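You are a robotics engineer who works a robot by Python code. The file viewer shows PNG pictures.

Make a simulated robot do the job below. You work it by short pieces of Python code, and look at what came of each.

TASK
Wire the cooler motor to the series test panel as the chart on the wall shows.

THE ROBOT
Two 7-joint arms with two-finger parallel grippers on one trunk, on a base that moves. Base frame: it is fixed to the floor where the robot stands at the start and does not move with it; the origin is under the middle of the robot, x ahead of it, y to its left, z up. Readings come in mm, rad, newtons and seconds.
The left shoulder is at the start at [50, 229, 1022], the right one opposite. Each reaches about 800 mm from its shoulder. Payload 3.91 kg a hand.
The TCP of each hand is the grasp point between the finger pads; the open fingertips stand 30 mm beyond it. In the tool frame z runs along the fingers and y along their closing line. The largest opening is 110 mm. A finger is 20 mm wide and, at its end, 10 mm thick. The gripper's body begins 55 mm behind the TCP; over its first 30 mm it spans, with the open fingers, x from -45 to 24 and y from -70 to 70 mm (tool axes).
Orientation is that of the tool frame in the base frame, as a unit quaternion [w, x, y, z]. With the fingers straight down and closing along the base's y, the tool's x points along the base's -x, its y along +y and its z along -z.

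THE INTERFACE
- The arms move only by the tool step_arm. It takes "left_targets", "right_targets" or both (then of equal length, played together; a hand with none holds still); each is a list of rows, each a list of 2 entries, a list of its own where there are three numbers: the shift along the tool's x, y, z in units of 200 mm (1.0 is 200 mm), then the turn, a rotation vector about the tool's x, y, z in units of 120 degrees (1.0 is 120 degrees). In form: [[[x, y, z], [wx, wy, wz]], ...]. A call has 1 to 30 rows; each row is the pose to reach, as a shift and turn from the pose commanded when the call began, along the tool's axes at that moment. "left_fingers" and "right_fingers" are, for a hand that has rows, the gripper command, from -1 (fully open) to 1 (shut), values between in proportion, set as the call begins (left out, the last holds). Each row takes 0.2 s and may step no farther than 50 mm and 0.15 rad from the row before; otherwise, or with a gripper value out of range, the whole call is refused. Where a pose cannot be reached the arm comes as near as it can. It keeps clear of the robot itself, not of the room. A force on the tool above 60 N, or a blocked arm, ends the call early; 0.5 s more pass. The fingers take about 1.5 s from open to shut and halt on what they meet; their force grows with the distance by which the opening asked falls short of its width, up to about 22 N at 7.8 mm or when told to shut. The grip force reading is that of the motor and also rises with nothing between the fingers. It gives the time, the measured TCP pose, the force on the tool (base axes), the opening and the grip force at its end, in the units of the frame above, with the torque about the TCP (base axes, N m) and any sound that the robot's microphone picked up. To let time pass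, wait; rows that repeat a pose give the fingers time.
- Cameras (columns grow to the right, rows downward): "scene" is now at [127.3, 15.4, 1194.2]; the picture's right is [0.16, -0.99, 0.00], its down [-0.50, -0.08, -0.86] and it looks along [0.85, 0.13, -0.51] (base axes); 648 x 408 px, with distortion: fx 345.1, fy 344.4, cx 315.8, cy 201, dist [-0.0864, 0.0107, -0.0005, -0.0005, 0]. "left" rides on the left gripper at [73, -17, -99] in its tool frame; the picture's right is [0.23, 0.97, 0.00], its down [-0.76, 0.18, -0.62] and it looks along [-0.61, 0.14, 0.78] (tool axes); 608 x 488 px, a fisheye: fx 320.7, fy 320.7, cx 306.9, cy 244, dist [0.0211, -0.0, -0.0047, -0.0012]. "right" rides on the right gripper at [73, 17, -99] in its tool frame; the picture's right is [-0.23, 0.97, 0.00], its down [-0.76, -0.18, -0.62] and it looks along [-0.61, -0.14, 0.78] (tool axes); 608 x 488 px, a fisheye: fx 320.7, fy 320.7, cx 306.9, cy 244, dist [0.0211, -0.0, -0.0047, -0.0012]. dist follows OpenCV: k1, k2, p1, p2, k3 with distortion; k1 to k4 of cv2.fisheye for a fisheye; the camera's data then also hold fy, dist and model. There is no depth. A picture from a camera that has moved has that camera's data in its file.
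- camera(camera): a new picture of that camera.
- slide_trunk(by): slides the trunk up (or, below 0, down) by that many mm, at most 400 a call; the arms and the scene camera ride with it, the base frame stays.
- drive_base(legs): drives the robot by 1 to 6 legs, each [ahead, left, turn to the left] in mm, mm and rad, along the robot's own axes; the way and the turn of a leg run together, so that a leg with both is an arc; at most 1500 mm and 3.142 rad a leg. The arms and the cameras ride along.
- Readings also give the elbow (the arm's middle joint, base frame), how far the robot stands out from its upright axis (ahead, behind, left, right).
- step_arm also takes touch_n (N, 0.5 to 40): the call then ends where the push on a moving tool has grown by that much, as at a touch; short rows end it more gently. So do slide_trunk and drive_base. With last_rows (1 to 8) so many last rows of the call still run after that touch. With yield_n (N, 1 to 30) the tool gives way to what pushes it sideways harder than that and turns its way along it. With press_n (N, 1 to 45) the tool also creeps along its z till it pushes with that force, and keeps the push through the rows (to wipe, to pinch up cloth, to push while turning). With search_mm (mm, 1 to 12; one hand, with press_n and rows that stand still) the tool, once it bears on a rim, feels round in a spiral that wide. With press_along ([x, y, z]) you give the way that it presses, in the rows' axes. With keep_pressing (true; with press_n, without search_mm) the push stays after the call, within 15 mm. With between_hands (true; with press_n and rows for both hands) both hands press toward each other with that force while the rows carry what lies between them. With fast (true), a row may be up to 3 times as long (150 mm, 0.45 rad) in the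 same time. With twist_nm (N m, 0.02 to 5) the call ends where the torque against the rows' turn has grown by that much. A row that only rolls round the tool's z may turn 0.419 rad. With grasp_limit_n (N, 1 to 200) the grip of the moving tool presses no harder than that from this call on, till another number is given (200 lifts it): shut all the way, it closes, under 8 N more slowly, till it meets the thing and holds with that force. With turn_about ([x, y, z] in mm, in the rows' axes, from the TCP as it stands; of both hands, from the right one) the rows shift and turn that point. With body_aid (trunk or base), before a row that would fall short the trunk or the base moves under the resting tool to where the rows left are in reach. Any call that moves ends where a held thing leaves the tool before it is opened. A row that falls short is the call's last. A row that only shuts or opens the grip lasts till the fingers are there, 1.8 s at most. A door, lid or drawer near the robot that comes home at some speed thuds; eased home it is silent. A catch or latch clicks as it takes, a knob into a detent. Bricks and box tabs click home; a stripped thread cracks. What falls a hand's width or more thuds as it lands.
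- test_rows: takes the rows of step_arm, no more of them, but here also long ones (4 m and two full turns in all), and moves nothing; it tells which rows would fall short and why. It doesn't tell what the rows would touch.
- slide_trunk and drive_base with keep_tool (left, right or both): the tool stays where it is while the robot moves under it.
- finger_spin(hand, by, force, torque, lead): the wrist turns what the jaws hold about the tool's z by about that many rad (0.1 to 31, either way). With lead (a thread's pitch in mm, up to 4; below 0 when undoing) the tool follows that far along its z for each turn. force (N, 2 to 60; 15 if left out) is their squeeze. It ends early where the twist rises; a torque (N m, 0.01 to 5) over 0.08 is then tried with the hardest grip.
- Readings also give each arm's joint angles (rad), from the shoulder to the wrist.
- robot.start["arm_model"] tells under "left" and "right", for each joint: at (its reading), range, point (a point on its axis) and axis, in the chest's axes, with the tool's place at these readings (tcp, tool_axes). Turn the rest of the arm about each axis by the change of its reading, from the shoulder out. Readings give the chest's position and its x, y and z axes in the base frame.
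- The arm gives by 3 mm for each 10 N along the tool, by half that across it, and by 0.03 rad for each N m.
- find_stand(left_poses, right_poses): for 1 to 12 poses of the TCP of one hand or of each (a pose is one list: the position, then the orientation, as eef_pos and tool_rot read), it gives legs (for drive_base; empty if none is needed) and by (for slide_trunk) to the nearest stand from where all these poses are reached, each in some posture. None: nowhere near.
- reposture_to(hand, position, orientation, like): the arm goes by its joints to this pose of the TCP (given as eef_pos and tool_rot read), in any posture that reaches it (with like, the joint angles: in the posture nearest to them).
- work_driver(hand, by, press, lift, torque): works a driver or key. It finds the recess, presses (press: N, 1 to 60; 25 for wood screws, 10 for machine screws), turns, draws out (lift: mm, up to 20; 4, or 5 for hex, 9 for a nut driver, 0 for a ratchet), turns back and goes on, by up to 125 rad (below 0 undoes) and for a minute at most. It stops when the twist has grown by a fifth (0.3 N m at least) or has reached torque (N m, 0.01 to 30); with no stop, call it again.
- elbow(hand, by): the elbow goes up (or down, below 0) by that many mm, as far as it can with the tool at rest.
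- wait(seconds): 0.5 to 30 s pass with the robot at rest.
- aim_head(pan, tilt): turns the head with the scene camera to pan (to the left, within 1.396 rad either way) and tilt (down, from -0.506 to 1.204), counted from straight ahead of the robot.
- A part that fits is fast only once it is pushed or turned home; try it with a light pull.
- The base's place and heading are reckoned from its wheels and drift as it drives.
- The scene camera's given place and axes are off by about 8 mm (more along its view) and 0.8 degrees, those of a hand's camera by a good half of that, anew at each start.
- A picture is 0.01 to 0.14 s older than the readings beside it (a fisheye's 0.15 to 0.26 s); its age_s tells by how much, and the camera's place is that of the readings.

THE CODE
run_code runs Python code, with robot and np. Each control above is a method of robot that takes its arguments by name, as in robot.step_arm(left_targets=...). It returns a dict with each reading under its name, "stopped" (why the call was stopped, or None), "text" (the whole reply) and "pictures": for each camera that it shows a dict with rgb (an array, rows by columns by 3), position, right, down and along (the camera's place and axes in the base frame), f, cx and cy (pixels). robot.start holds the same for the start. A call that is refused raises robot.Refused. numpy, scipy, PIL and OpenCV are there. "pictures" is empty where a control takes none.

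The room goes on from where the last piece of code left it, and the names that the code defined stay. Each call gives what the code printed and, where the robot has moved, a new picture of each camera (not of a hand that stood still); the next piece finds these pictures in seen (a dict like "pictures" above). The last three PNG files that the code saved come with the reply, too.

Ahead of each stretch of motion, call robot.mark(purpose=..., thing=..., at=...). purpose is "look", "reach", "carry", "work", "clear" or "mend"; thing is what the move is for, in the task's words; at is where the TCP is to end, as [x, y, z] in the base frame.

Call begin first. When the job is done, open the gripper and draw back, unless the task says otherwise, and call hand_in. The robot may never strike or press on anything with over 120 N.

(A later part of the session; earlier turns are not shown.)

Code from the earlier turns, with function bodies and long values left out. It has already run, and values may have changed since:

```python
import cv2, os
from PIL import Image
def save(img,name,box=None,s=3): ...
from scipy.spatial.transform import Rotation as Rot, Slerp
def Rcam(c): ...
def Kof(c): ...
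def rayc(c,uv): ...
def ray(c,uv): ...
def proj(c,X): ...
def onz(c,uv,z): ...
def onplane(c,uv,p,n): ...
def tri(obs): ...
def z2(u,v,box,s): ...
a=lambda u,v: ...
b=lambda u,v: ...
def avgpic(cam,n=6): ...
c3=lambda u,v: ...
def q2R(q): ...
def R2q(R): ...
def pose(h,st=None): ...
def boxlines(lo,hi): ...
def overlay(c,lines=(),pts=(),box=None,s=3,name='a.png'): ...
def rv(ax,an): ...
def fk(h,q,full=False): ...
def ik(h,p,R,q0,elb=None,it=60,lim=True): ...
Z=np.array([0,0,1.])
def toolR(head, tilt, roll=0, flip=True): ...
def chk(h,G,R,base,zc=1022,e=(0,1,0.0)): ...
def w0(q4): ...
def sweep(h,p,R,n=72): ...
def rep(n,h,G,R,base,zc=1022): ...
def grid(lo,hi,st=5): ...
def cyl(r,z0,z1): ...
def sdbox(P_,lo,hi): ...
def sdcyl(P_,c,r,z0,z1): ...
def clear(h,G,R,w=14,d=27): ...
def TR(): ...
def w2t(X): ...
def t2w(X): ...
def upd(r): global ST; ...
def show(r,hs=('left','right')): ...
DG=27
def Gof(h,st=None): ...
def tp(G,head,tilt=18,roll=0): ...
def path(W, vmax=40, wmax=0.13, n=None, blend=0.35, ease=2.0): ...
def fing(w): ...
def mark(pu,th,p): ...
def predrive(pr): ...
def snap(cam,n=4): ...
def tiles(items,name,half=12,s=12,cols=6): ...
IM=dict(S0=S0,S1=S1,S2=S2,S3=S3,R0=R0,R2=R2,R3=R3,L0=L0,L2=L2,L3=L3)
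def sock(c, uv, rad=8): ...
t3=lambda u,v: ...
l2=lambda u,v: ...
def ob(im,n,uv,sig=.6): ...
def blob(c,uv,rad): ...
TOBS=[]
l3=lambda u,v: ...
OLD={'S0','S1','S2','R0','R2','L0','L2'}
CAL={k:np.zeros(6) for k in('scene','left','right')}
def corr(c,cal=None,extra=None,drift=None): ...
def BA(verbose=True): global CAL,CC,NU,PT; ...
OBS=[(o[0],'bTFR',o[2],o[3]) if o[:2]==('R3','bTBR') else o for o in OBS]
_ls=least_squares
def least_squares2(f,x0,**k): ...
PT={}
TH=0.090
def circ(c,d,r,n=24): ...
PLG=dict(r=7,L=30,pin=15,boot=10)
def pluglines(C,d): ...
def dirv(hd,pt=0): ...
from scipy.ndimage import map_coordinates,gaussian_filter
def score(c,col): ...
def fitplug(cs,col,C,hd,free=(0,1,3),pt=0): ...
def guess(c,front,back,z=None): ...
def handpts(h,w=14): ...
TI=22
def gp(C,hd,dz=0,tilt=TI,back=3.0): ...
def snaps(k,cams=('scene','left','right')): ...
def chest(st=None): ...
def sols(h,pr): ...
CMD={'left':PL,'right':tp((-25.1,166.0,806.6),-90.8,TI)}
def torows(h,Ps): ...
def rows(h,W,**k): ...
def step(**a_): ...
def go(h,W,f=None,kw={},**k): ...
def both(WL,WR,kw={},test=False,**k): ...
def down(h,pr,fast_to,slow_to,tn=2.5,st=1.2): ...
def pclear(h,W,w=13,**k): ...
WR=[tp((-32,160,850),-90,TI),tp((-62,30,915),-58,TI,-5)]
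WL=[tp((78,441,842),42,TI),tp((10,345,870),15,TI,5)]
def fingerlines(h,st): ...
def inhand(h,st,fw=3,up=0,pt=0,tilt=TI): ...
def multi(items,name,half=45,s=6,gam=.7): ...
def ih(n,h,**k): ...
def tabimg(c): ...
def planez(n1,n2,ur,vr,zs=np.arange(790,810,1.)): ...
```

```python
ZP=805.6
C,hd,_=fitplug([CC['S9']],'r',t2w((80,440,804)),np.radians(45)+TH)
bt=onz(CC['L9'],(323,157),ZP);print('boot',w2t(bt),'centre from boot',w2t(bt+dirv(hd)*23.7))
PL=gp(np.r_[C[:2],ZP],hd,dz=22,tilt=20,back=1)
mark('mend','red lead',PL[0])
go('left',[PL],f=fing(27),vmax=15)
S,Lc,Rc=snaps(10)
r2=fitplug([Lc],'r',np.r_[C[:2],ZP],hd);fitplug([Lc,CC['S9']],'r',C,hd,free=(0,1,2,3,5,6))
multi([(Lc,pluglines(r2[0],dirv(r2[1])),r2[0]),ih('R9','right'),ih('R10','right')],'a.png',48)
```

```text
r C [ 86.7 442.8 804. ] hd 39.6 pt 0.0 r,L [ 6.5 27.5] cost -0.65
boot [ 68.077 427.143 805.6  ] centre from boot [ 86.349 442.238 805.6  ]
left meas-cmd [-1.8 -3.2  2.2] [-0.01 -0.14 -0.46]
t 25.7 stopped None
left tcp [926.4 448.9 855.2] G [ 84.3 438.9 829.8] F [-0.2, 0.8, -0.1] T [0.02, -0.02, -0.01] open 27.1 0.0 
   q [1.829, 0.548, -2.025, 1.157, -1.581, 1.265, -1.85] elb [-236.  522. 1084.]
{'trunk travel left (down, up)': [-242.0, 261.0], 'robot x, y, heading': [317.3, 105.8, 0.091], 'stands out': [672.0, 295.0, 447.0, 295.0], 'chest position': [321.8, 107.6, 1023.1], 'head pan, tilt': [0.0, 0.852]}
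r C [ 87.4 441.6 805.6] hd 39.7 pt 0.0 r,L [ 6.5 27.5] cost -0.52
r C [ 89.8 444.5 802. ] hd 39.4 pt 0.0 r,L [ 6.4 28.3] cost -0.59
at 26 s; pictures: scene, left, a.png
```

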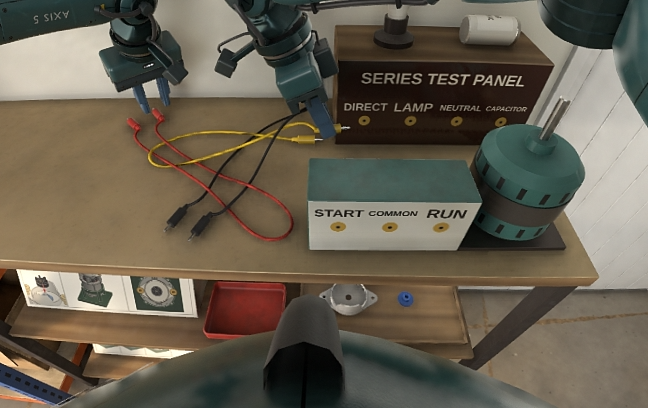

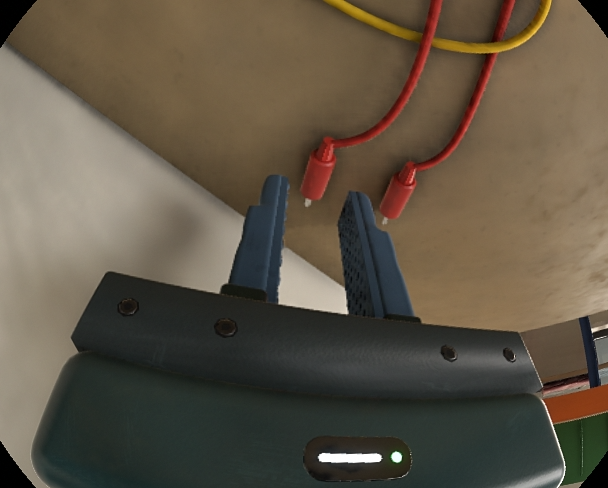

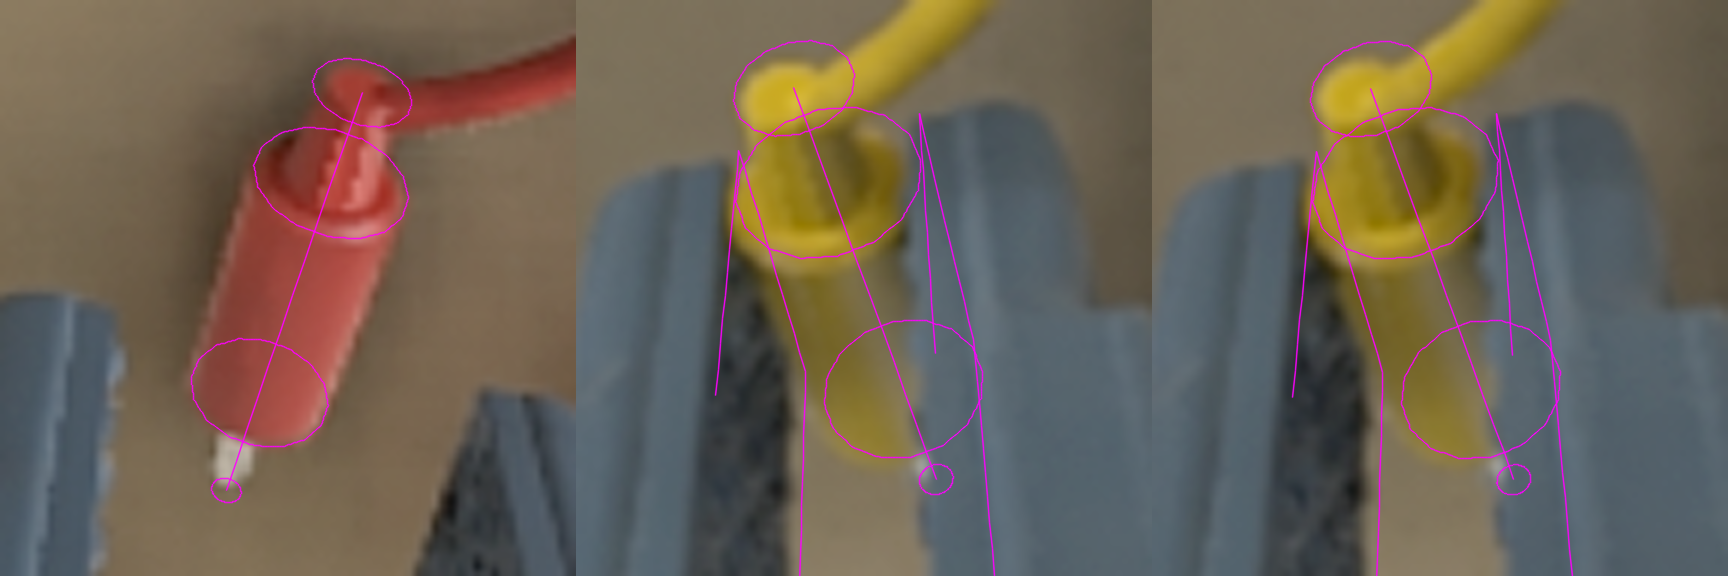

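```python
CMD['left']=pose('left');CMD['right']=pose('right')
PL=gp(t2w((87.3,442.3,ZP)),np.radians(39.7)+TH,tilt=20,back=1)
mark('mend','red lead',PL[0])
r=down('left',PL,810,799,tn=4)
(Lc,)=snaps(11,('left',))
r2=fitplug([Lc],'r',*r2[:2])
multi([ih('L7','left'),ih('L11','left',fw=1,tilt=20)],'a.png',48)
```

```text
left meas-cmd [ 1.5  0.6 -0. ] [ 0.2  -0.24 -0.17]
t 28.2 stopped stopped in row 10 (left hand): the force on the tool changed by as much as was asked; the commanded pose now lies on the row's line, as far along as the tool got
left tcp [930.  452.6 831.8] G [ 88.2 442.4 806.5] F [-0.1, -0.5, 0.7] T [0.0, -0.02, -0.03] open 27.1 0.3 
   q [1.784, 0.539, -2.03, 1.131, -1.599, 1.229, -1.843] elb [-237.  523. 1074.]
{'trunk travel left (down, up)': [-242.0, 261.0], 'robot x, y, heading': [317.3, 105.8, 0.091], 'stands out': [675.0, 295.0, 445.0, 295.0], 'chest position': [321.8, 107.6, 1023.0], 'head pan, tilt': [0.0, 0.852], 'stopped in row 10 (left hand)': "the force on the tool changed by as much as was asked; the commanded pose now lies on the row's line, as far along as the tool got"}
r C [ 85.1 439.5 805.6] hd 37.6 pt 0.0 r,L [ 6.5 27.5] cost -0.41
at 28 s; pictures: scene, left, a.png
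```

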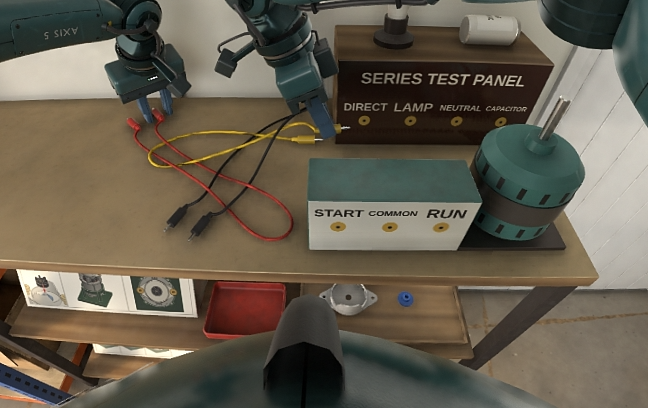

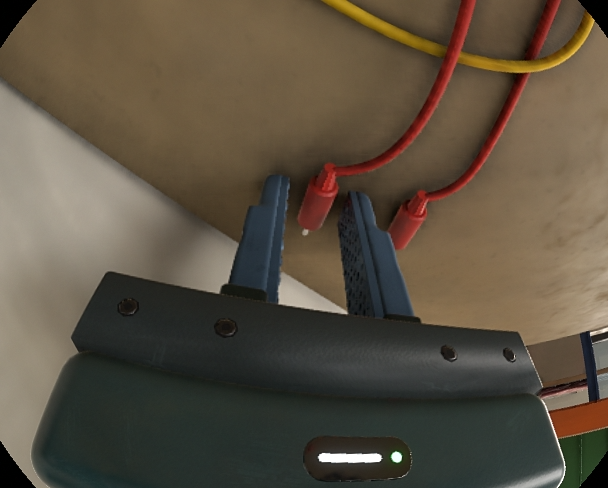

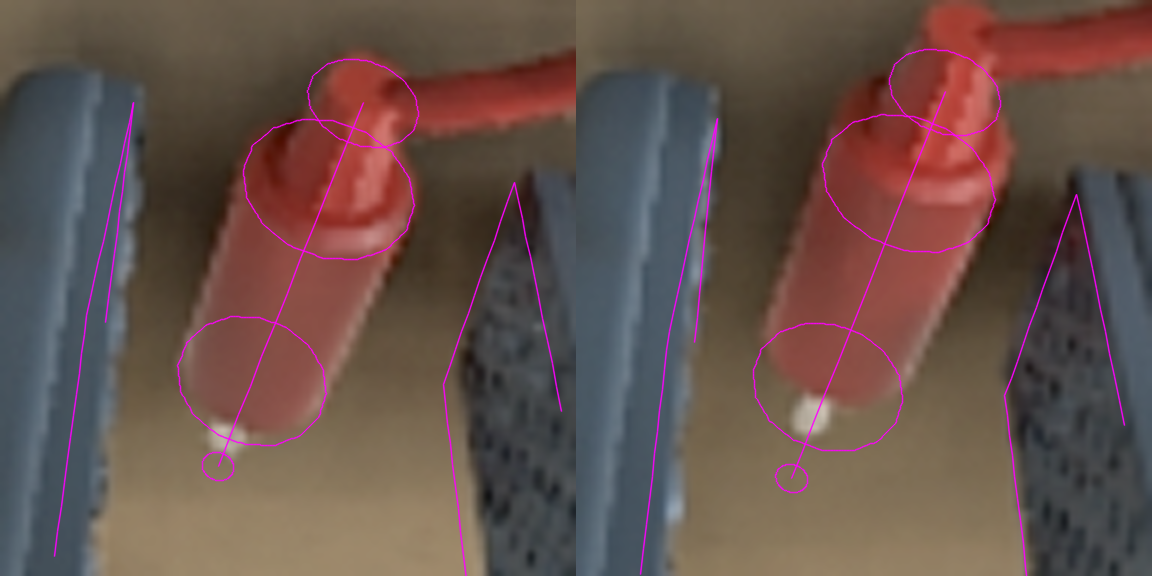

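```python
r=robot.camera(camera='left');print(r['text'],r.keys())
for n in ['L0','L2','L3','L5','L6','L7','L8','L9','L10','L11','R0','R2','R3','R6','R7','R8','R9','R10']:
    c=IM[n];p,R=pose(c['cam'],c['st']);print(n,R.T@(c['position']-p),np.degrees(Rot.from_matrix(R.T@Rcam(c)).as_rotvec()),c['age_s'])
print(r['pictures']['left']['position'],IM['L11']['position'],seen['left']['position'])
```

```text
taken dict_keys(['stopped', 'text', 'taken', 'pictures'])
L0 [ 72.403 -17.3   -98.345] [-32.413 -25.693  73.68 ] 0.208
L2 [ 72.551 -19.253 -99.56 ] [-32.357 -25.88   73.721] 0.194
L3 [ 70.85  -18.526 -99.136] [-32.57  -25.616  73.706] 0.196
L5 [ 73.26  -18.392 -96.444] [-32.505 -25.761  73.874] 0.19
L6 [ 72.927 -17.513 -99.324] [-32.47  -25.797  73.666] 0.201
L7 [ 72.97  -17.646 -98.37 ] [-32.526 -25.812  73.703] 0.202
L8 [ 73.713 -19.442 -99.535] [-32.432 -25.812  73.666] 0.199
L9 [ 75.011 -18.924 -98.948] [-32.538 -25.625  73.829] 0.179
L10 [ 71.509 -18.956 -97.706] [-32.551 -25.933  73.791] 0.205
L11 [ 73.479 -18.809 -97.786] [-32.459 -25.803  73.774] 0.21
R0 [ 72.3  17.1 -99.3] [-27.462 -34.561  98.804] 0.205
R2 [ 74.332  18.174 -99.858] [-27.254 -34.49   98.887] 0.191
R3 [  72.759   16.748 -100.327] [-27.326 -34.631  98.697] 0.192
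R6 [ 73.885  17.69  -98.758] [-27.485 -34.665  98.701] 0.198
R7 [ 71.583  19.347 -98.802] [-27.45  -34.692  98.706] 0.199
R8 [ 73.252  16.844 -98.61 ] [-27.482 -34.592  98.601] 0.196
R9 [ 72.958  15.019 -99.28 ] [-27.514 -34.449  98.692] 0.209
R10 [ 73.012  15.112 -99.085] [-27.494 -34.541  98.709] 0.202
[870.1 366.9 898. ] [870.1 366.9 898. ] [870.1 366.9 898. ]
at 28 s; pictures: none, as the robot has not moved
```

```python
MNT={}
for h,ns,y in (('left',['L0','L2','L3','L5','L6','L7','L8','L9','L10','L11'],-17.3),('right',['R0','R2','R3','R6','R7','R8','R9'],17.1)):
    MNT[h]=(np.array([73,y,-99.]),Rot.from_matrix([pose(h,IM[n]['st'])[1].T@Rcam(IM[n]) for n in ns]).mean().as_matrix())
def fuse(c):
    h=c['cam']
    if h=='scene' or c.get('fused'):return c
    p,R=pose(h,c['st']);R2_=Rcam(c)@MNT[h][1].T;R=Rot.from_matrix([R,R2_]).mean().as_matrix();p=(p+c['position']-R@MNT[h][0])/2
    c=dict(c);c['st']=dict(c['st']);c['st'][h+'_eef_pos']=p;c['st'][h+'_tool_rot']=R2q(R);Rc_=R@MNT[h][1]
    c.update(position=p+R@MNT[h][0],right=Rc_[:,0],down=Rc_[:,1],along=Rc_[:,2],fused=True);return c
for n in IM: IM[n]=fuse(IM[n])
def snaps(k,cams=('scene','left','right')):
    out=[]
    for cam in cams:
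        n=cam[0].upper()+str(k);IM[n]=fuse(snap(cam,3));CC[n]=corr(IM[n]);out.append(CC[n])
    return out
def BA(verbose=True):
    global CAL,PT,CC,NU
    names=sorted({o[1] for o in OBS});ims=sorted({o[0] for o in OBS}|{o[0] for o in TOBS})
    X0=np.array([PT[n] if n in PT else tri([(IM[i],uv) for i,m,uv,s in OBS if m==n])[0] for n in names])
    nu0=np.array([10,.3,30,22,48,26,-65.]);nus=np.array([.4,.4,.3,2,4,4,4])
    cs=np.r_[[6,6,9],[.012]*3,[4]*3,[.007]*3,[4]*3,[.007]*3];es=np.r_[[.7]*3,[.0015]*3]
    def un(x):
        cal=dict(scene=x[:6],left=x[6:12],right=x[12:18]);dr=x[18:21];nu=x[21:28];E=x[28:28+6*len(ims)].reshape(-1,6);X=x[28+6*len(ims):].reshape(-1,3)
        C={i:corr(IM[i],cal,E[k],dr if i in OLD else None) for k,i in enumerate(ims)};return cal,dr,nu,E,dict(zip(names,X)),C
    def f(x,lab=False):
        cal,dr,nu,E,X,C=un(x);res=[];labs=[]
        for k,i in enumerate(ims):
            oo=[o for o in OBS if o[0]==i];tt=[o for o in TOBS if o[0]==i];Xs=[]
            for _,h,kind,sx,sy,uv,s in tt:
                p,R=pose(h,IM[i]['st']);w=IM[i]['st'][h+'_opening']
                Xs.append(p+R@(np.array([sx*nu[0],sy*(w/2+nu[1]),nu[2]]) if kind=='tip' else np.array([nu[3],sy*nu[4+sx],nu[6]])))
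            for o_,c,Y in ((oo,C[i],[X[o[1]] for o in oo]),(tt,corr(IM[i],cal,E[k] if i[0]=='S' else None) if tt else None,Xs)):
                if o_:res.append(((np.atleast_2d(proj(c,Y))-np.array([o[-2] for o in o_]))/np.array([o[-1] for o in o_])[:,None]).ravel());labs+=[o[:-2] for o in o_]
        if lab:return np.concatenate(res).reshape(-1,2),labs
        g=[]
        for row in (['DIRECT','LAMP','NEUTRAL','CAP'],['START','COMMON','RUN']):
            A=np.array([X[n] for n in row]);g+=list(np.diff(A[:,2])/.1)+list(np.diff(A,2,axis=0).ravel()/.15)
        for row in (['bTFL','bTBL','bTFR','bTBR'],['pTFL','pTBL','pTFR']): g+=list(np.diff([X[n][2] for n in row])/.7)
        g+=[(X[n][2]-800.3)/1. for n in ['bBBL','bBFL','pBFL','tFR']]+[(X[n][2]-806)/.7 for n in ['Y1t','Y2t','R1t','R2t']]
        return np.concatenate(res+[x[:18]/cs,dr/np.array([10,10,.02]),(nu-nu0)/nus,(E/es).ravel(),g])
    x0=np.r_[CAL['scene'],CAL['left'],CAL['right'],0,0,0,nu0,np.zeros(6*len(ims)),X0.ravel()]
    s=_ls(f,x0,method='lm',x_scale='jac',ftol=1e-5)
    CAL,dr,NU,E,PT,C=un(s.x);sd=np.sqrt(np.diag(np.linalg.inv(s.jac.T@s.jac)))
    CC={n:(C[n] if n in C and (n in OLD or n[0]=='S') else corr(IM[n])) for n in IM}
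    print(CAL,'\ndrift',dr,'nu',NU)
    for k,n in enumerate(names):
        if n.isupper():print(n,PT[n].round(1),w2t(PT[n]).round(1),sd[28+6*len(ims)+3*k:][:3].round(1))
    e,labs=f(s.x,True);print('rms',np.sqrt((e**2).mean()),[(l,x.round(1)) for l,x in zip(labs,e) if np.linalg.norm(x)>2.5])
p,R=CMD['left'];PL=(p-dirv(np.radians(39.7)+TH)*2-Z*.9,R)
mark('mend','red lead',PL[0])
r=step(left_targets=torows('left',[PL]),left_fingers=1)
(Lc,)=snaps(12,('left',))
BA()
multi([ih('L8','left'),ih('L12','left',fw=1,tilt=20),ih('R10','right')],'a.png',48)
```

```text
left meas-cmd [2.9 0.6 0.7] [-0.05  0.18 -0.2 ]
t 29.0 stopped None
left tcp [930.  451.3 831.6] G [ 87.9 440.9 806.2] F [0.5, -0.8, 2.4] T [-0.04, -0.05, -0.04] open 11.6 22.1 
   q [1.784, 0.538, -2.03, 1.129, -1.593, 1.236, -1.845] elb [-231.  519. 1071.]
{'trunk travel left (down, up)': [-242.0, 261.0], 'robot x, y, heading': [317.3, 105.8, 0.091], 'stands out': [675.0, 295.0, 444.0, 295.0], 'chest position': [321.7, 107.4, 1023.1], 'head pan, tilt': [0.0, 0.852]}
{'scene': array([ 2.372,  4.967, -7.422,  0.007, -0.002,  0.002]), 'left': array([-3.087, -1.571, -3.65 , -0.002, -0.001,  0.   ]), 'right': array([ 0.057, -4.178,  5.547, -0.006,  0.003,  0.   ])} 
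drift [ 0.359 -4.769 -0.005] nu [  9.722   0.652  30.003  22.598  46.122  25.286 -63.833]
CAP [ 902.9 -136.8  850. ] [   1.  -148.2  850. ] [1.6 1.2 0.9]
COMMON [676.2  52.8 849.1] [-207.7   61.   849.1] [0.9 0.7 0.7]
DIRECT [883.   82.1 850. ] [  0.8  71.6 850. ] [1.4 0.8 0.9]
LAMP [889.6   9.1 850. ] [  0.9  -1.6 850. ] [1.4 0.9 0.9]
NEUTRAL [896.2 -63.8 850. ] [  0.9 -74.9 850. ] [1.5 1.  0.9]
RUN [680.9  -7.  849.1] [-208.5    1.1  849.1] [0.9 0.8 0.7]
START [671.6 112.6 849.2] [-207.   121.   849.2] [0.9 0.7 0.7]
rms 0.42905486767173284 []
at 29 s; pictures: scene, left, a.png
```

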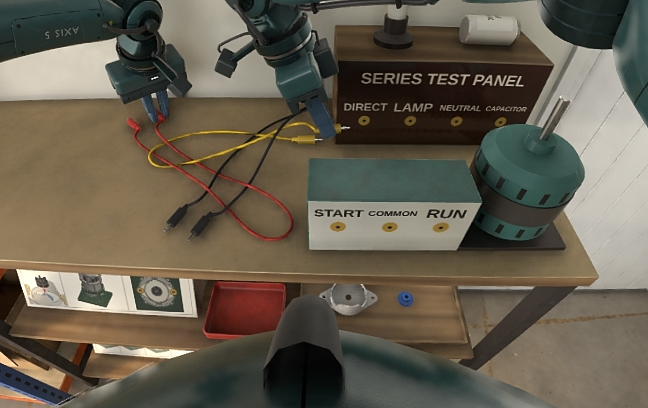

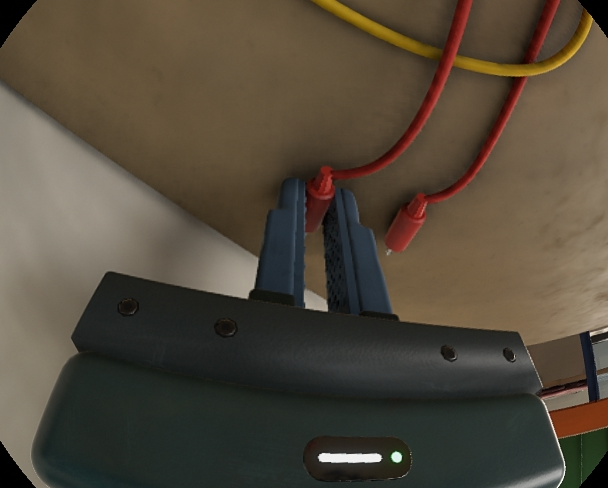

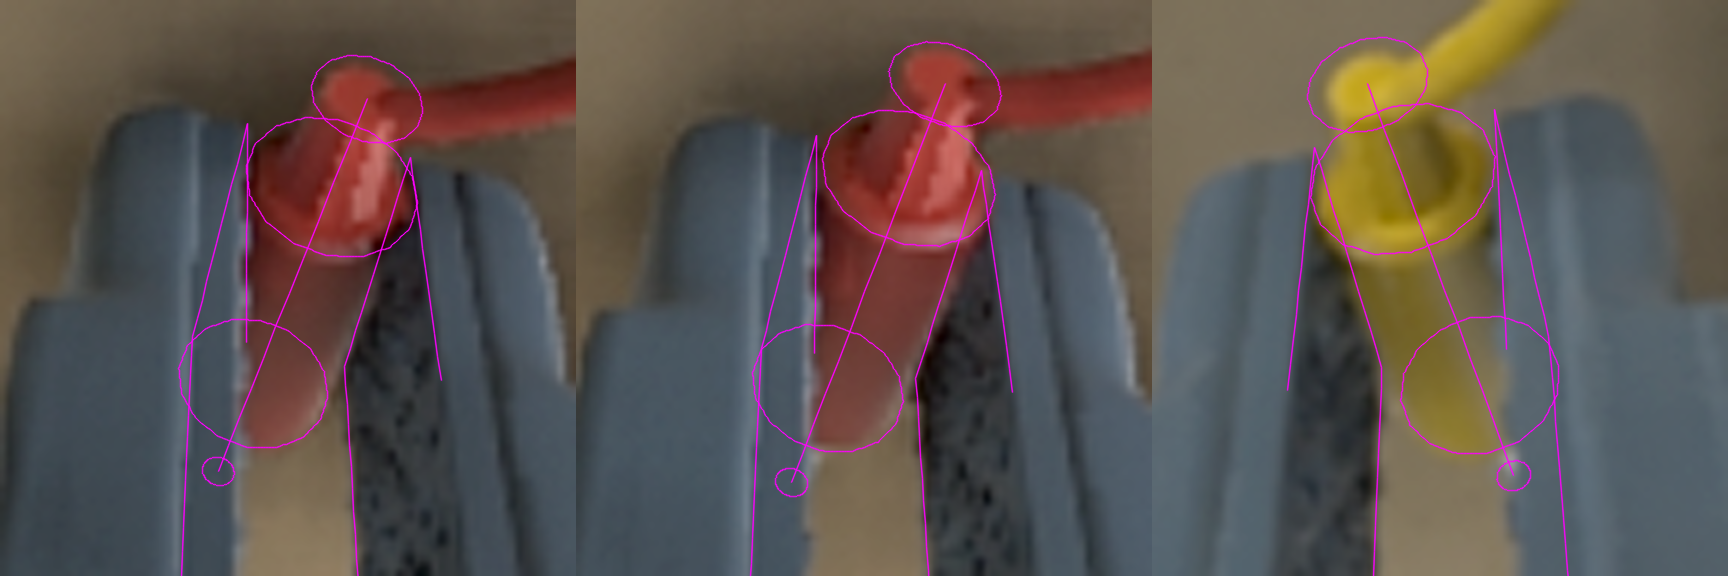

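```python
WR=[tp((-48,112,878),-80,TI),tp((-64,30,915),-58,TI,-5)];WL=[tp((84,439,832),39,20),tp((20,360,860),15,20,5)]
if min(pclear('right',WR),pclear('left',WL))>5:
    mark('carry','yellow and red leads',WR[-1][0])
    both(WL,WR,vmax=16,wmax=.08,ease=3)
    S,Lc,Rc=snaps(13);save(S['rgb'],'a.png',(100,0,600,280),4)
    multi([ih('L13','left',fw=1,tilt=20),ih('R13','right'),ih('S13','right')],'b.png',48)
```

```text
right [(17, ('body', 'panel')), (20, ('bump', 'panel')), (20, ('fing', 'panel')), (51, ('body', 'box'))]
left [(12, ('body', 'wall')), (18, ('bump', 'wall')), (25, ('fing', 'wall')), (40, ('flange', 'wall'))]
left meas-cmd [ 1.6  1.  -0.2] [-0.23  0.14 -0.13]
right meas-cmd [-0.4  1.4 -0.2] [-0.26 -0.14 -0.17]
t 31.9 stopped None
left tcp [868.2 371.1 885.1] G [ 21.5 360.9 859.8] F [0.7, -0.3, 0.1] T [0.01, -0.02, -0.02] open 11.5 21.6 
   q [1.918, 0.712, -1.937, 1.604, -1.597, 1.201, -1.969] elb [-269.  565. 1101.]
right tcp [813.8  42.9 939.7] G [-64.4  31.2 914.8] F [-0.5, -0.2, -0.8] T [-0.01, 0.02, -0.01] open 11.8 22.4 
   q [2.143, 0.367, -1.984, 1.723, -1.421, 1.506, -0.871] elb [-249. -176. 1176.]
{'trunk travel left (down, up)': [-242.0, 261.0], 'robot x, y, heading': [317.3, 105.8, 0.091], 'stands out': [591.0, 295.0, 489.0, 388.0], 'chest position': [321.9, 107.6, 1023.1], 'head pan, tilt': [0.0, 0.852]}
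at 32 s; pictures: scene, right, left, a.png, b.png
```

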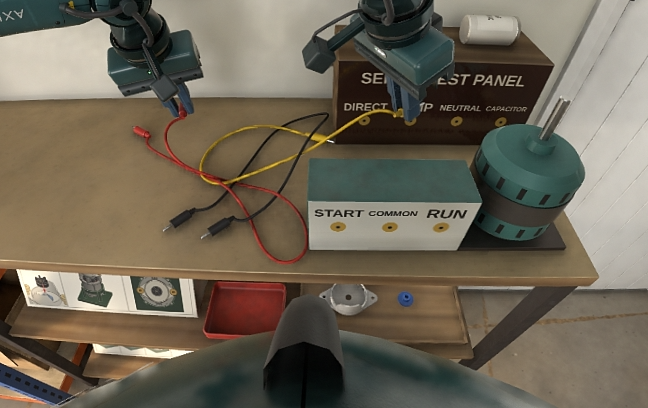

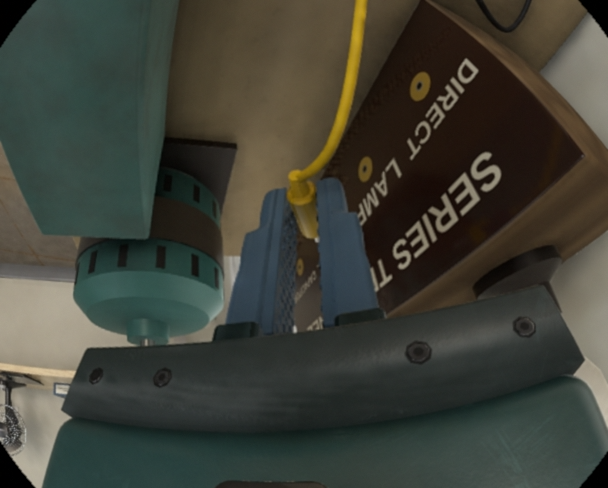

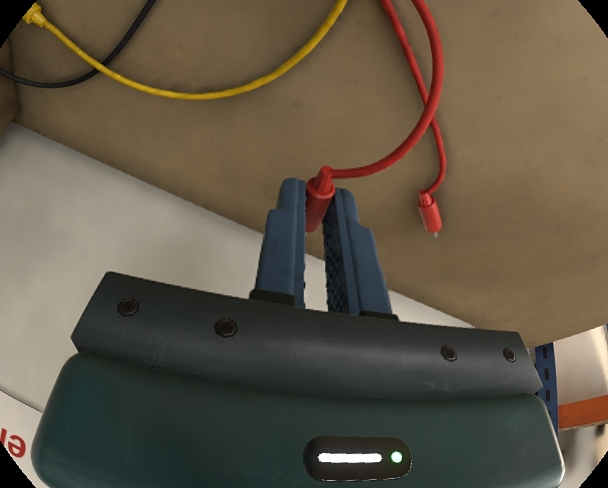

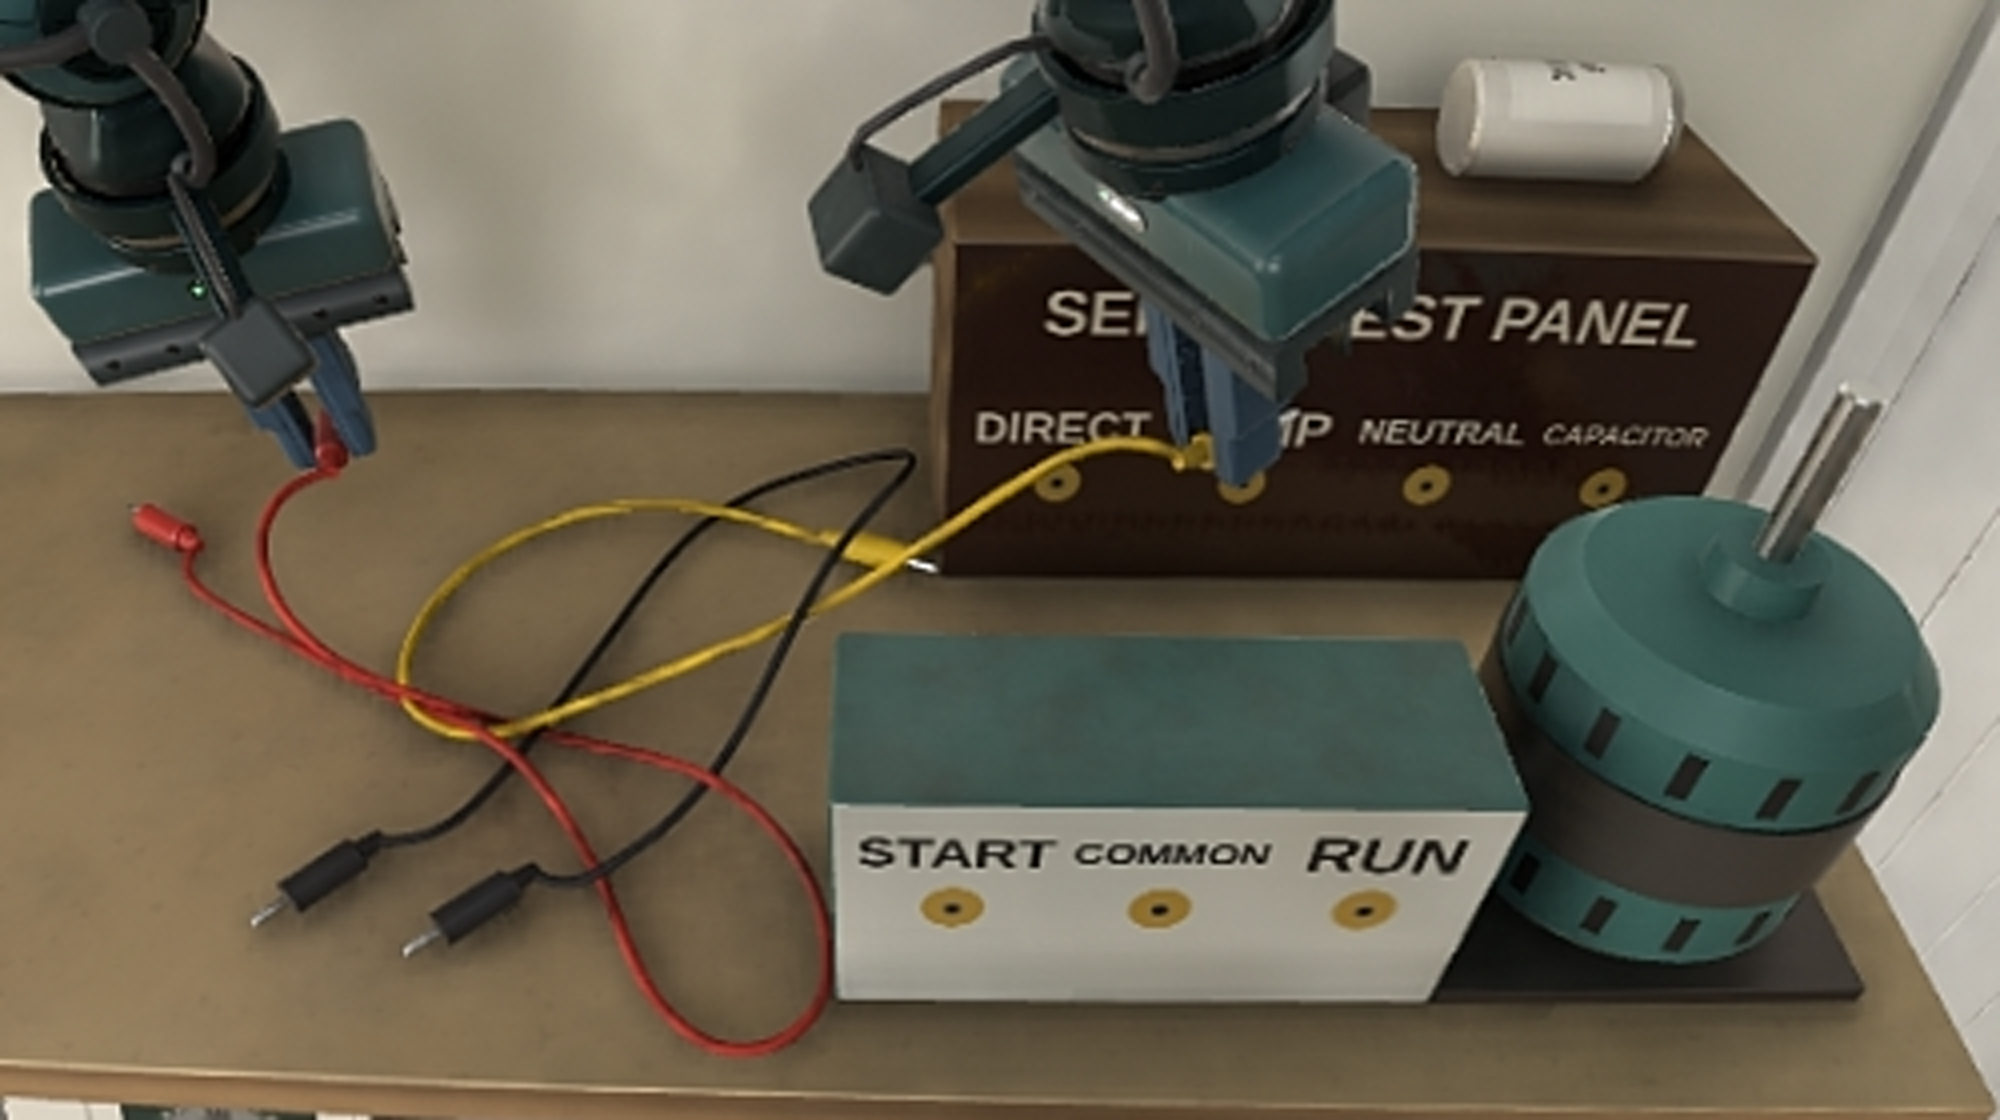

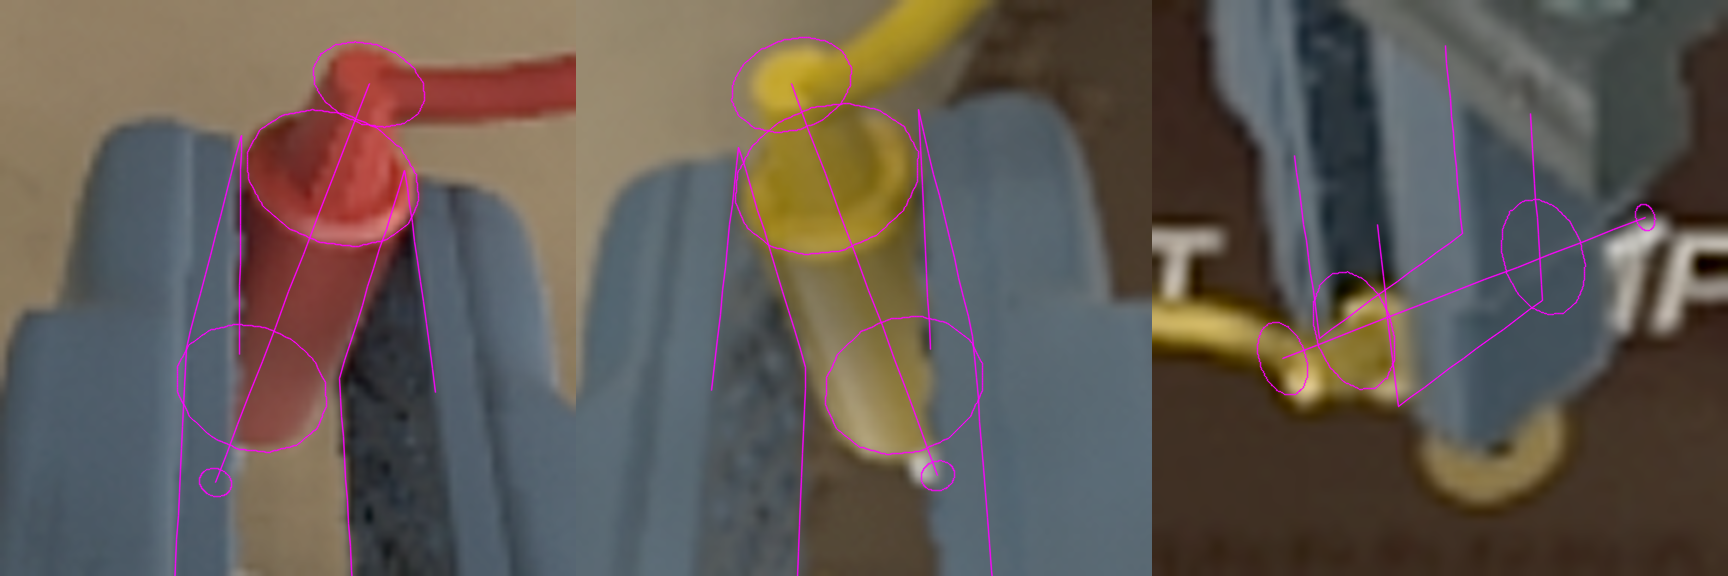

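```python
for n in ('DIRECT','LAMP'): ob('R13',n,sock(IM['R13'],proj(CC['R13'],PT[n]),16),.4)
BA()
WR=[tp((-50,-80,930),-15,TI,-18),tp((-46,-150,925),0,TI,-33),tp((-41,-147.8,850),0,TI,-33)]
if pclear('right',WR)>8:
    mark('carry','yellow lead to CAPACITOR',WR[-1][0])
    if go('right',WR,vmax=22,wmax=.1):
        S,Rc=snaps(14,('scene','right'));save(S['rgb'],'a.png',(100,0,600,280),4)
        X=circ(PT['CAP'],TR()[:,0],9);c,L,C=ih('R14','right')
        multi([(c,L+list(zip(X[:-1],X[1:])),C+TR()[:,0]*15),ih('S14','right')],'b.png',60,7)
```

```text
{'scene': array([ 2.457,  4.855, -7.205,  0.007, -0.003,  0.003]), 'left': array([-3.08 , -1.667, -3.481, -0.002, -0.001,  0.001]), 'right': array([-0.109, -4.285,  5.7  , -0.007,  0.004, -0.001])} 
drift [ 0.552 -4.636 -0.006] nu [  9.717   0.614  30.029  22.648  46.05   25.24  -63.714]
CAP [ 902.1 -136.   850. ] [   0.2 -147.3  850. ] [1.2 1.1 0.8]
COMMON [676.4  53.4 849.2] [-207.5   61.6  849.2] [0.7 0.6 0.6]
DIRECT [883.6  82.6 850. ] [  1.5  72.  850. ] [1.  0.6 0.8]
LAMP [889.7   9.7 850. ] [  1.   -1.1 850. ] [1.  0.7 0.8]
NEUTRAL [895.8 -63.2 850. ] [  0.6 -74.2 850. ] [1.1 0.9 0.8]
RUN [681.   -6.4 849.2] [-208.3    1.7  849.2] [0.8 0.7 0.6]
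START [671.9 113.1 849.2] [-206.7  121.5  849.2] [0.7 0.6 0.6]
rms 0.5128122398212153 [(('R13', 'DIRECT'), array([-2.5, -0.7])), (('R13', 'LAMP'), array([2.6, 1.1]))]
right [(4, ('body', 'shaft')), (13, ('cam', 'motor')), (17, ('body', 'motor')), (25, ('fing', 'motor'))]
at 32 s; pictures: none, as the robot has not moved
```

```python
WR=[tp((-47,-75,935),-18,TI,-8),tp((-43,-152,928),0,TI,-30),tp((-41,-147.3,850),0,TI,-33)]
if pclear('right',WR)>8:
    mark('carry','yellow lead to CAPACITOR',WR[-1][0])
    if go('right',WR,vmax=22,wmax=.1):
        S,Rc=snaps(14,('scene','right'));save(S['rgb'],'a.png',(100,0,600,280),4)
        X=circ(PT['CAP'],TR()[:,0],9);c,L,C=ih('R14','right')
        multi([(c,L+list(zip(X[:-1],X[1:])),C+TR()[:,0]*15),ih('S14','right')],'b.png',60,7)
```

```text
right [(13, ('cam', 'motor')), (16, ('body', 'shaft')), (17, ('body', 'motor')), (25, ('fing', 'motor'))]
right meas-cmd [-1.6 -1.8 -1.6] [-0.12 -0.09  0.05]
t 35.8 stopped None
right tcp [ 850.7 -156.1  869.4] G [ -42.6 -149.1  848.4] F [0.4, 0.6, 0.3] T [0.0, -0.01, 0.0] open 11.8 21.9 
   q [1.862, 1.285, -1.934, 1.763, -1.134, 0.885, -2.714] elb [-399. -374. 1045.]
{'trunk travel left (down, up)': [-242.0, 261.0], 'robot x, y, heading': [317.3, 105.8, 0.091], 'stands out': [591.0, 295.0, 488.0, 584.0], 'chest position': [321.9, 107.5, 1023.6], 'head pan, tilt': [0.0, 0.852]}
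at 36 s; pictures: scene, right, a.png, b.png
```

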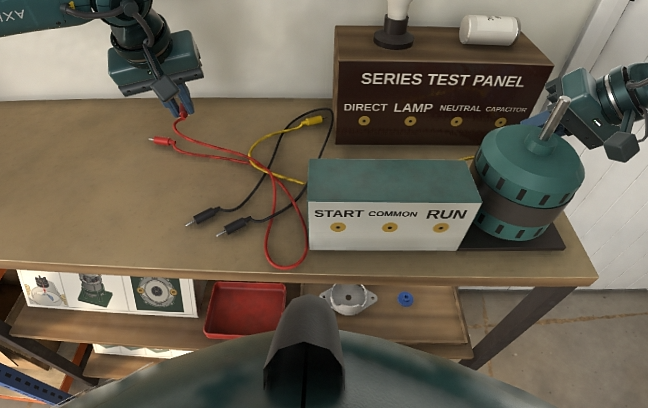

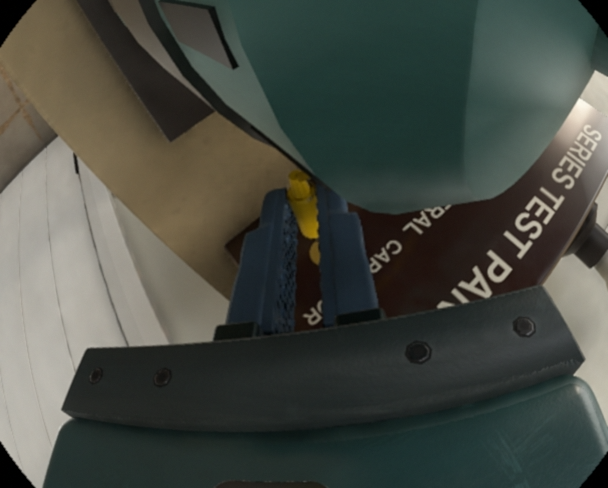

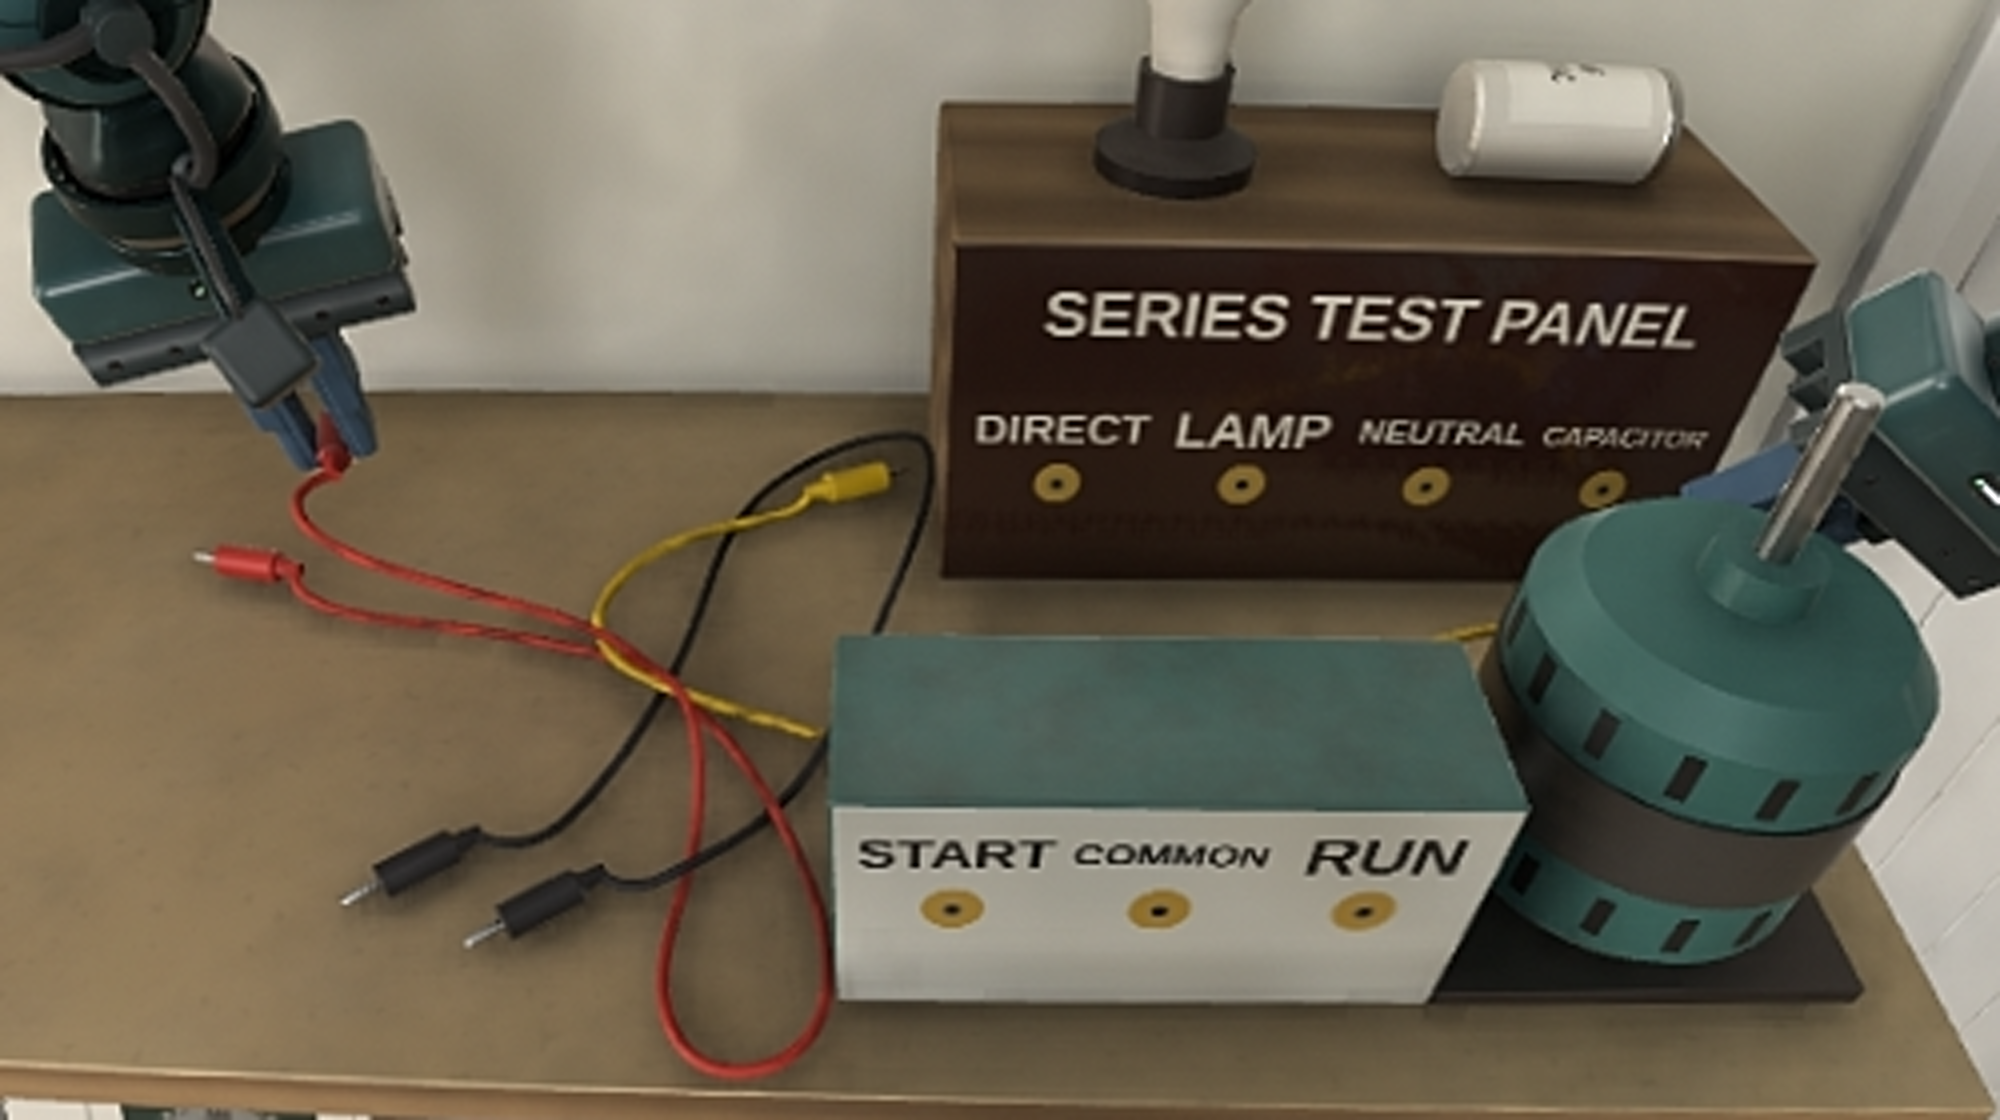

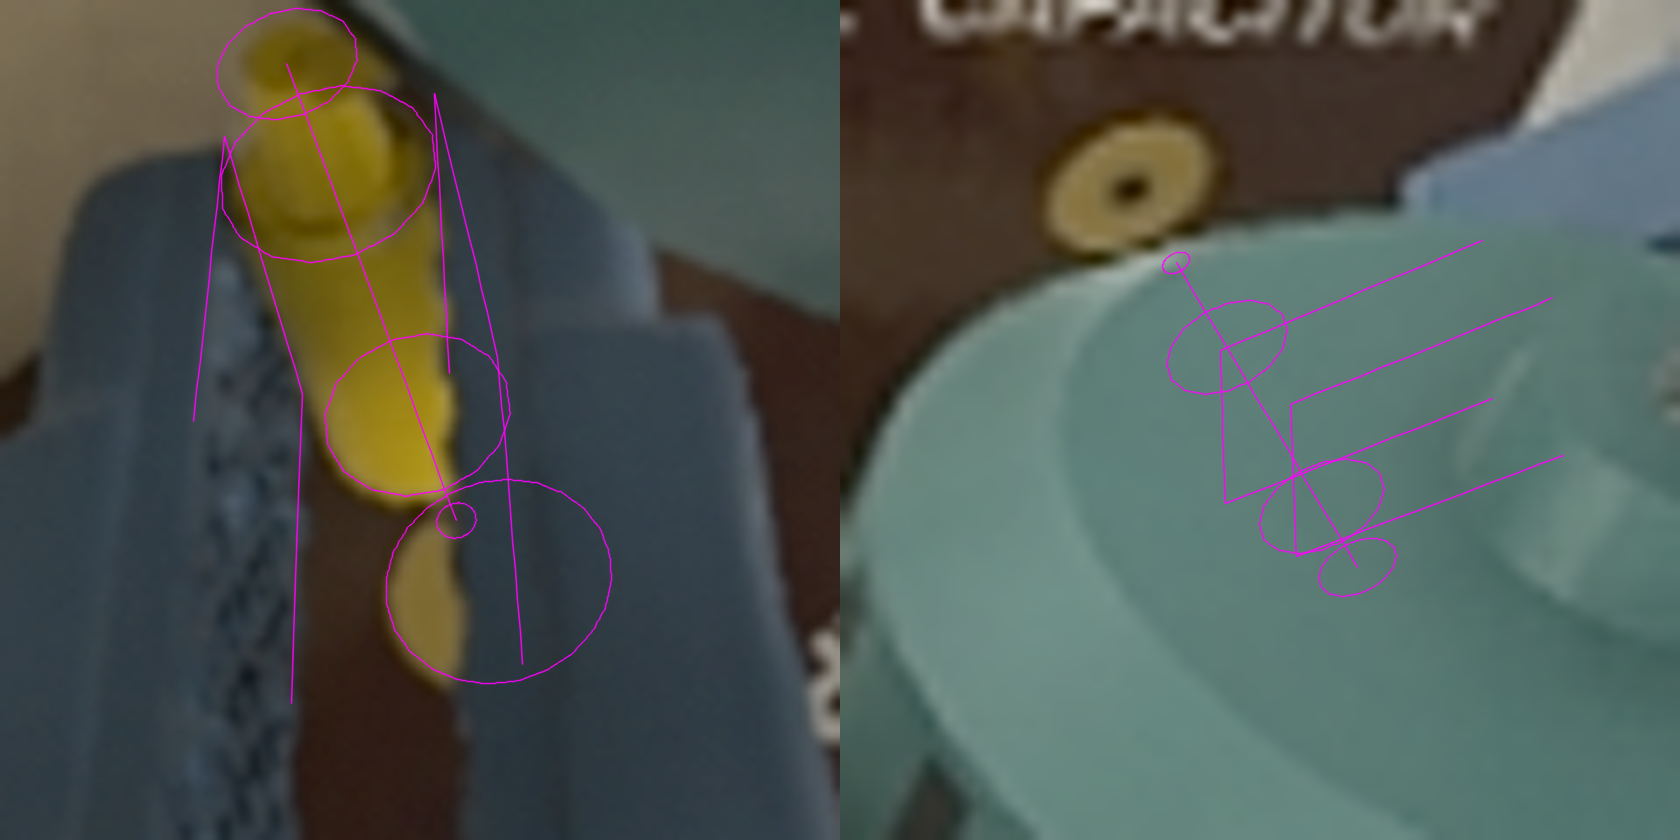

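```python
def aligned(h,n,sockpos,axis,gap,**k):
    # commanded pose that puts the pin tip 'gap' mm before the socket, along its axis
    st=IM[n]['st'];C,d=inhand(h,st,**k);tip=C+d*(PLG['L']/2+PLG['pin']);p,R=pose(h,st)
    ax=np.cross(d,axis);M=rv(ax,np.arcsin(np.linalg.norm(ax)));p2=sockpos-axis*gap+M@(p-tip)
    print('tip',w2t(tip).round(1),'shift',(TR().T@(sockpos-axis*gap-tip)).round(1),'turn',np.degrees(np.linalg.norm(ax)).round(1))
    return CMD[h][0]+p2-p,M@CMD[h][1]
def feed(h,pr,axis,dist,tn=4,st=1.0,lead=2):
    Ps=(path([CMD[h],pr],n=lead,ease=.5) if lead else [])+[(pr[0]+axis*s,pr[1]) for s in np.arange(st,dist+.01,st)]
    return step(**{h+'_targets':torows(h,Ps)},touch_n=tn)
UP=TR()[:,0]
sp=onplane(CC['R14'],proj(CC['R14'],PT['CAP'])+np.array([.7,1.2]),PT['CAP'],UP);print(w2t(sp))
pr=aligned('right','R14',sp,UP,5,fw=3,up=.4,pt=2.5)
mark('work','yellow lead into CAPACITOR',pr[0]+UP*20.5)
r=feed('right',pr,UP,22)
S,Rc=snaps(15,('scene','right'))
X=circ(sp,UP,9);c,L,C=ih('R15','right',up=.4,pt=2.5);print('tip',w2t(C+UP*29.25))
multi([(c,L+list(zip(X[:-1],X[1:])),C+UP*10),ih('S15','right',up=.4,pt=2.5)],'b.png',60,7)
```

```text
[   0.223 -147.468  850.883]
tip [ -10.3 -149.5  850.7] shift [5.5 2.  0.1] turn 2.5
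right meas-cmd [ 0.  -1.4 -0.6] [-0.09  0.1  -0.13]
t 39.6 stopped stopped in row 13 (right hand): the force on the tool changed by as much as was asked; the commanded pose now lies on the row's line, as far along as the tool got
right tcp [ 866.7 -153.2  872.1] G [ -27.5 -147.5  850.7] F [-0.5, -1.6, 0.1] T [0.01, 0.05, -0.02] open 11.8 21.9 
   q [1.843, 1.213, -1.915, 1.665, -1.075, 0.937, -2.756] elb [-382. -366. 1051.]
{'trunk travel left (down, up)': [-243.0, 260.0], 'robot x, y, heading': [317.3, 105.8, 0.091], 'stands out': [591.0, 295.0, 488.0, 576.0], 'chest position': [321.8, 107.5, 1023.6], 'head pan, tilt': [0.0, 0.852], 'stopped in row 13 (right hand)': "the force on the tool changed by as much as was asked; the commanded pose now lies on the row's line, as far along as the tool got"}
tip [   4.408 -147.248  850.357]
at 40 s; pictures: scene, right, b.png
```

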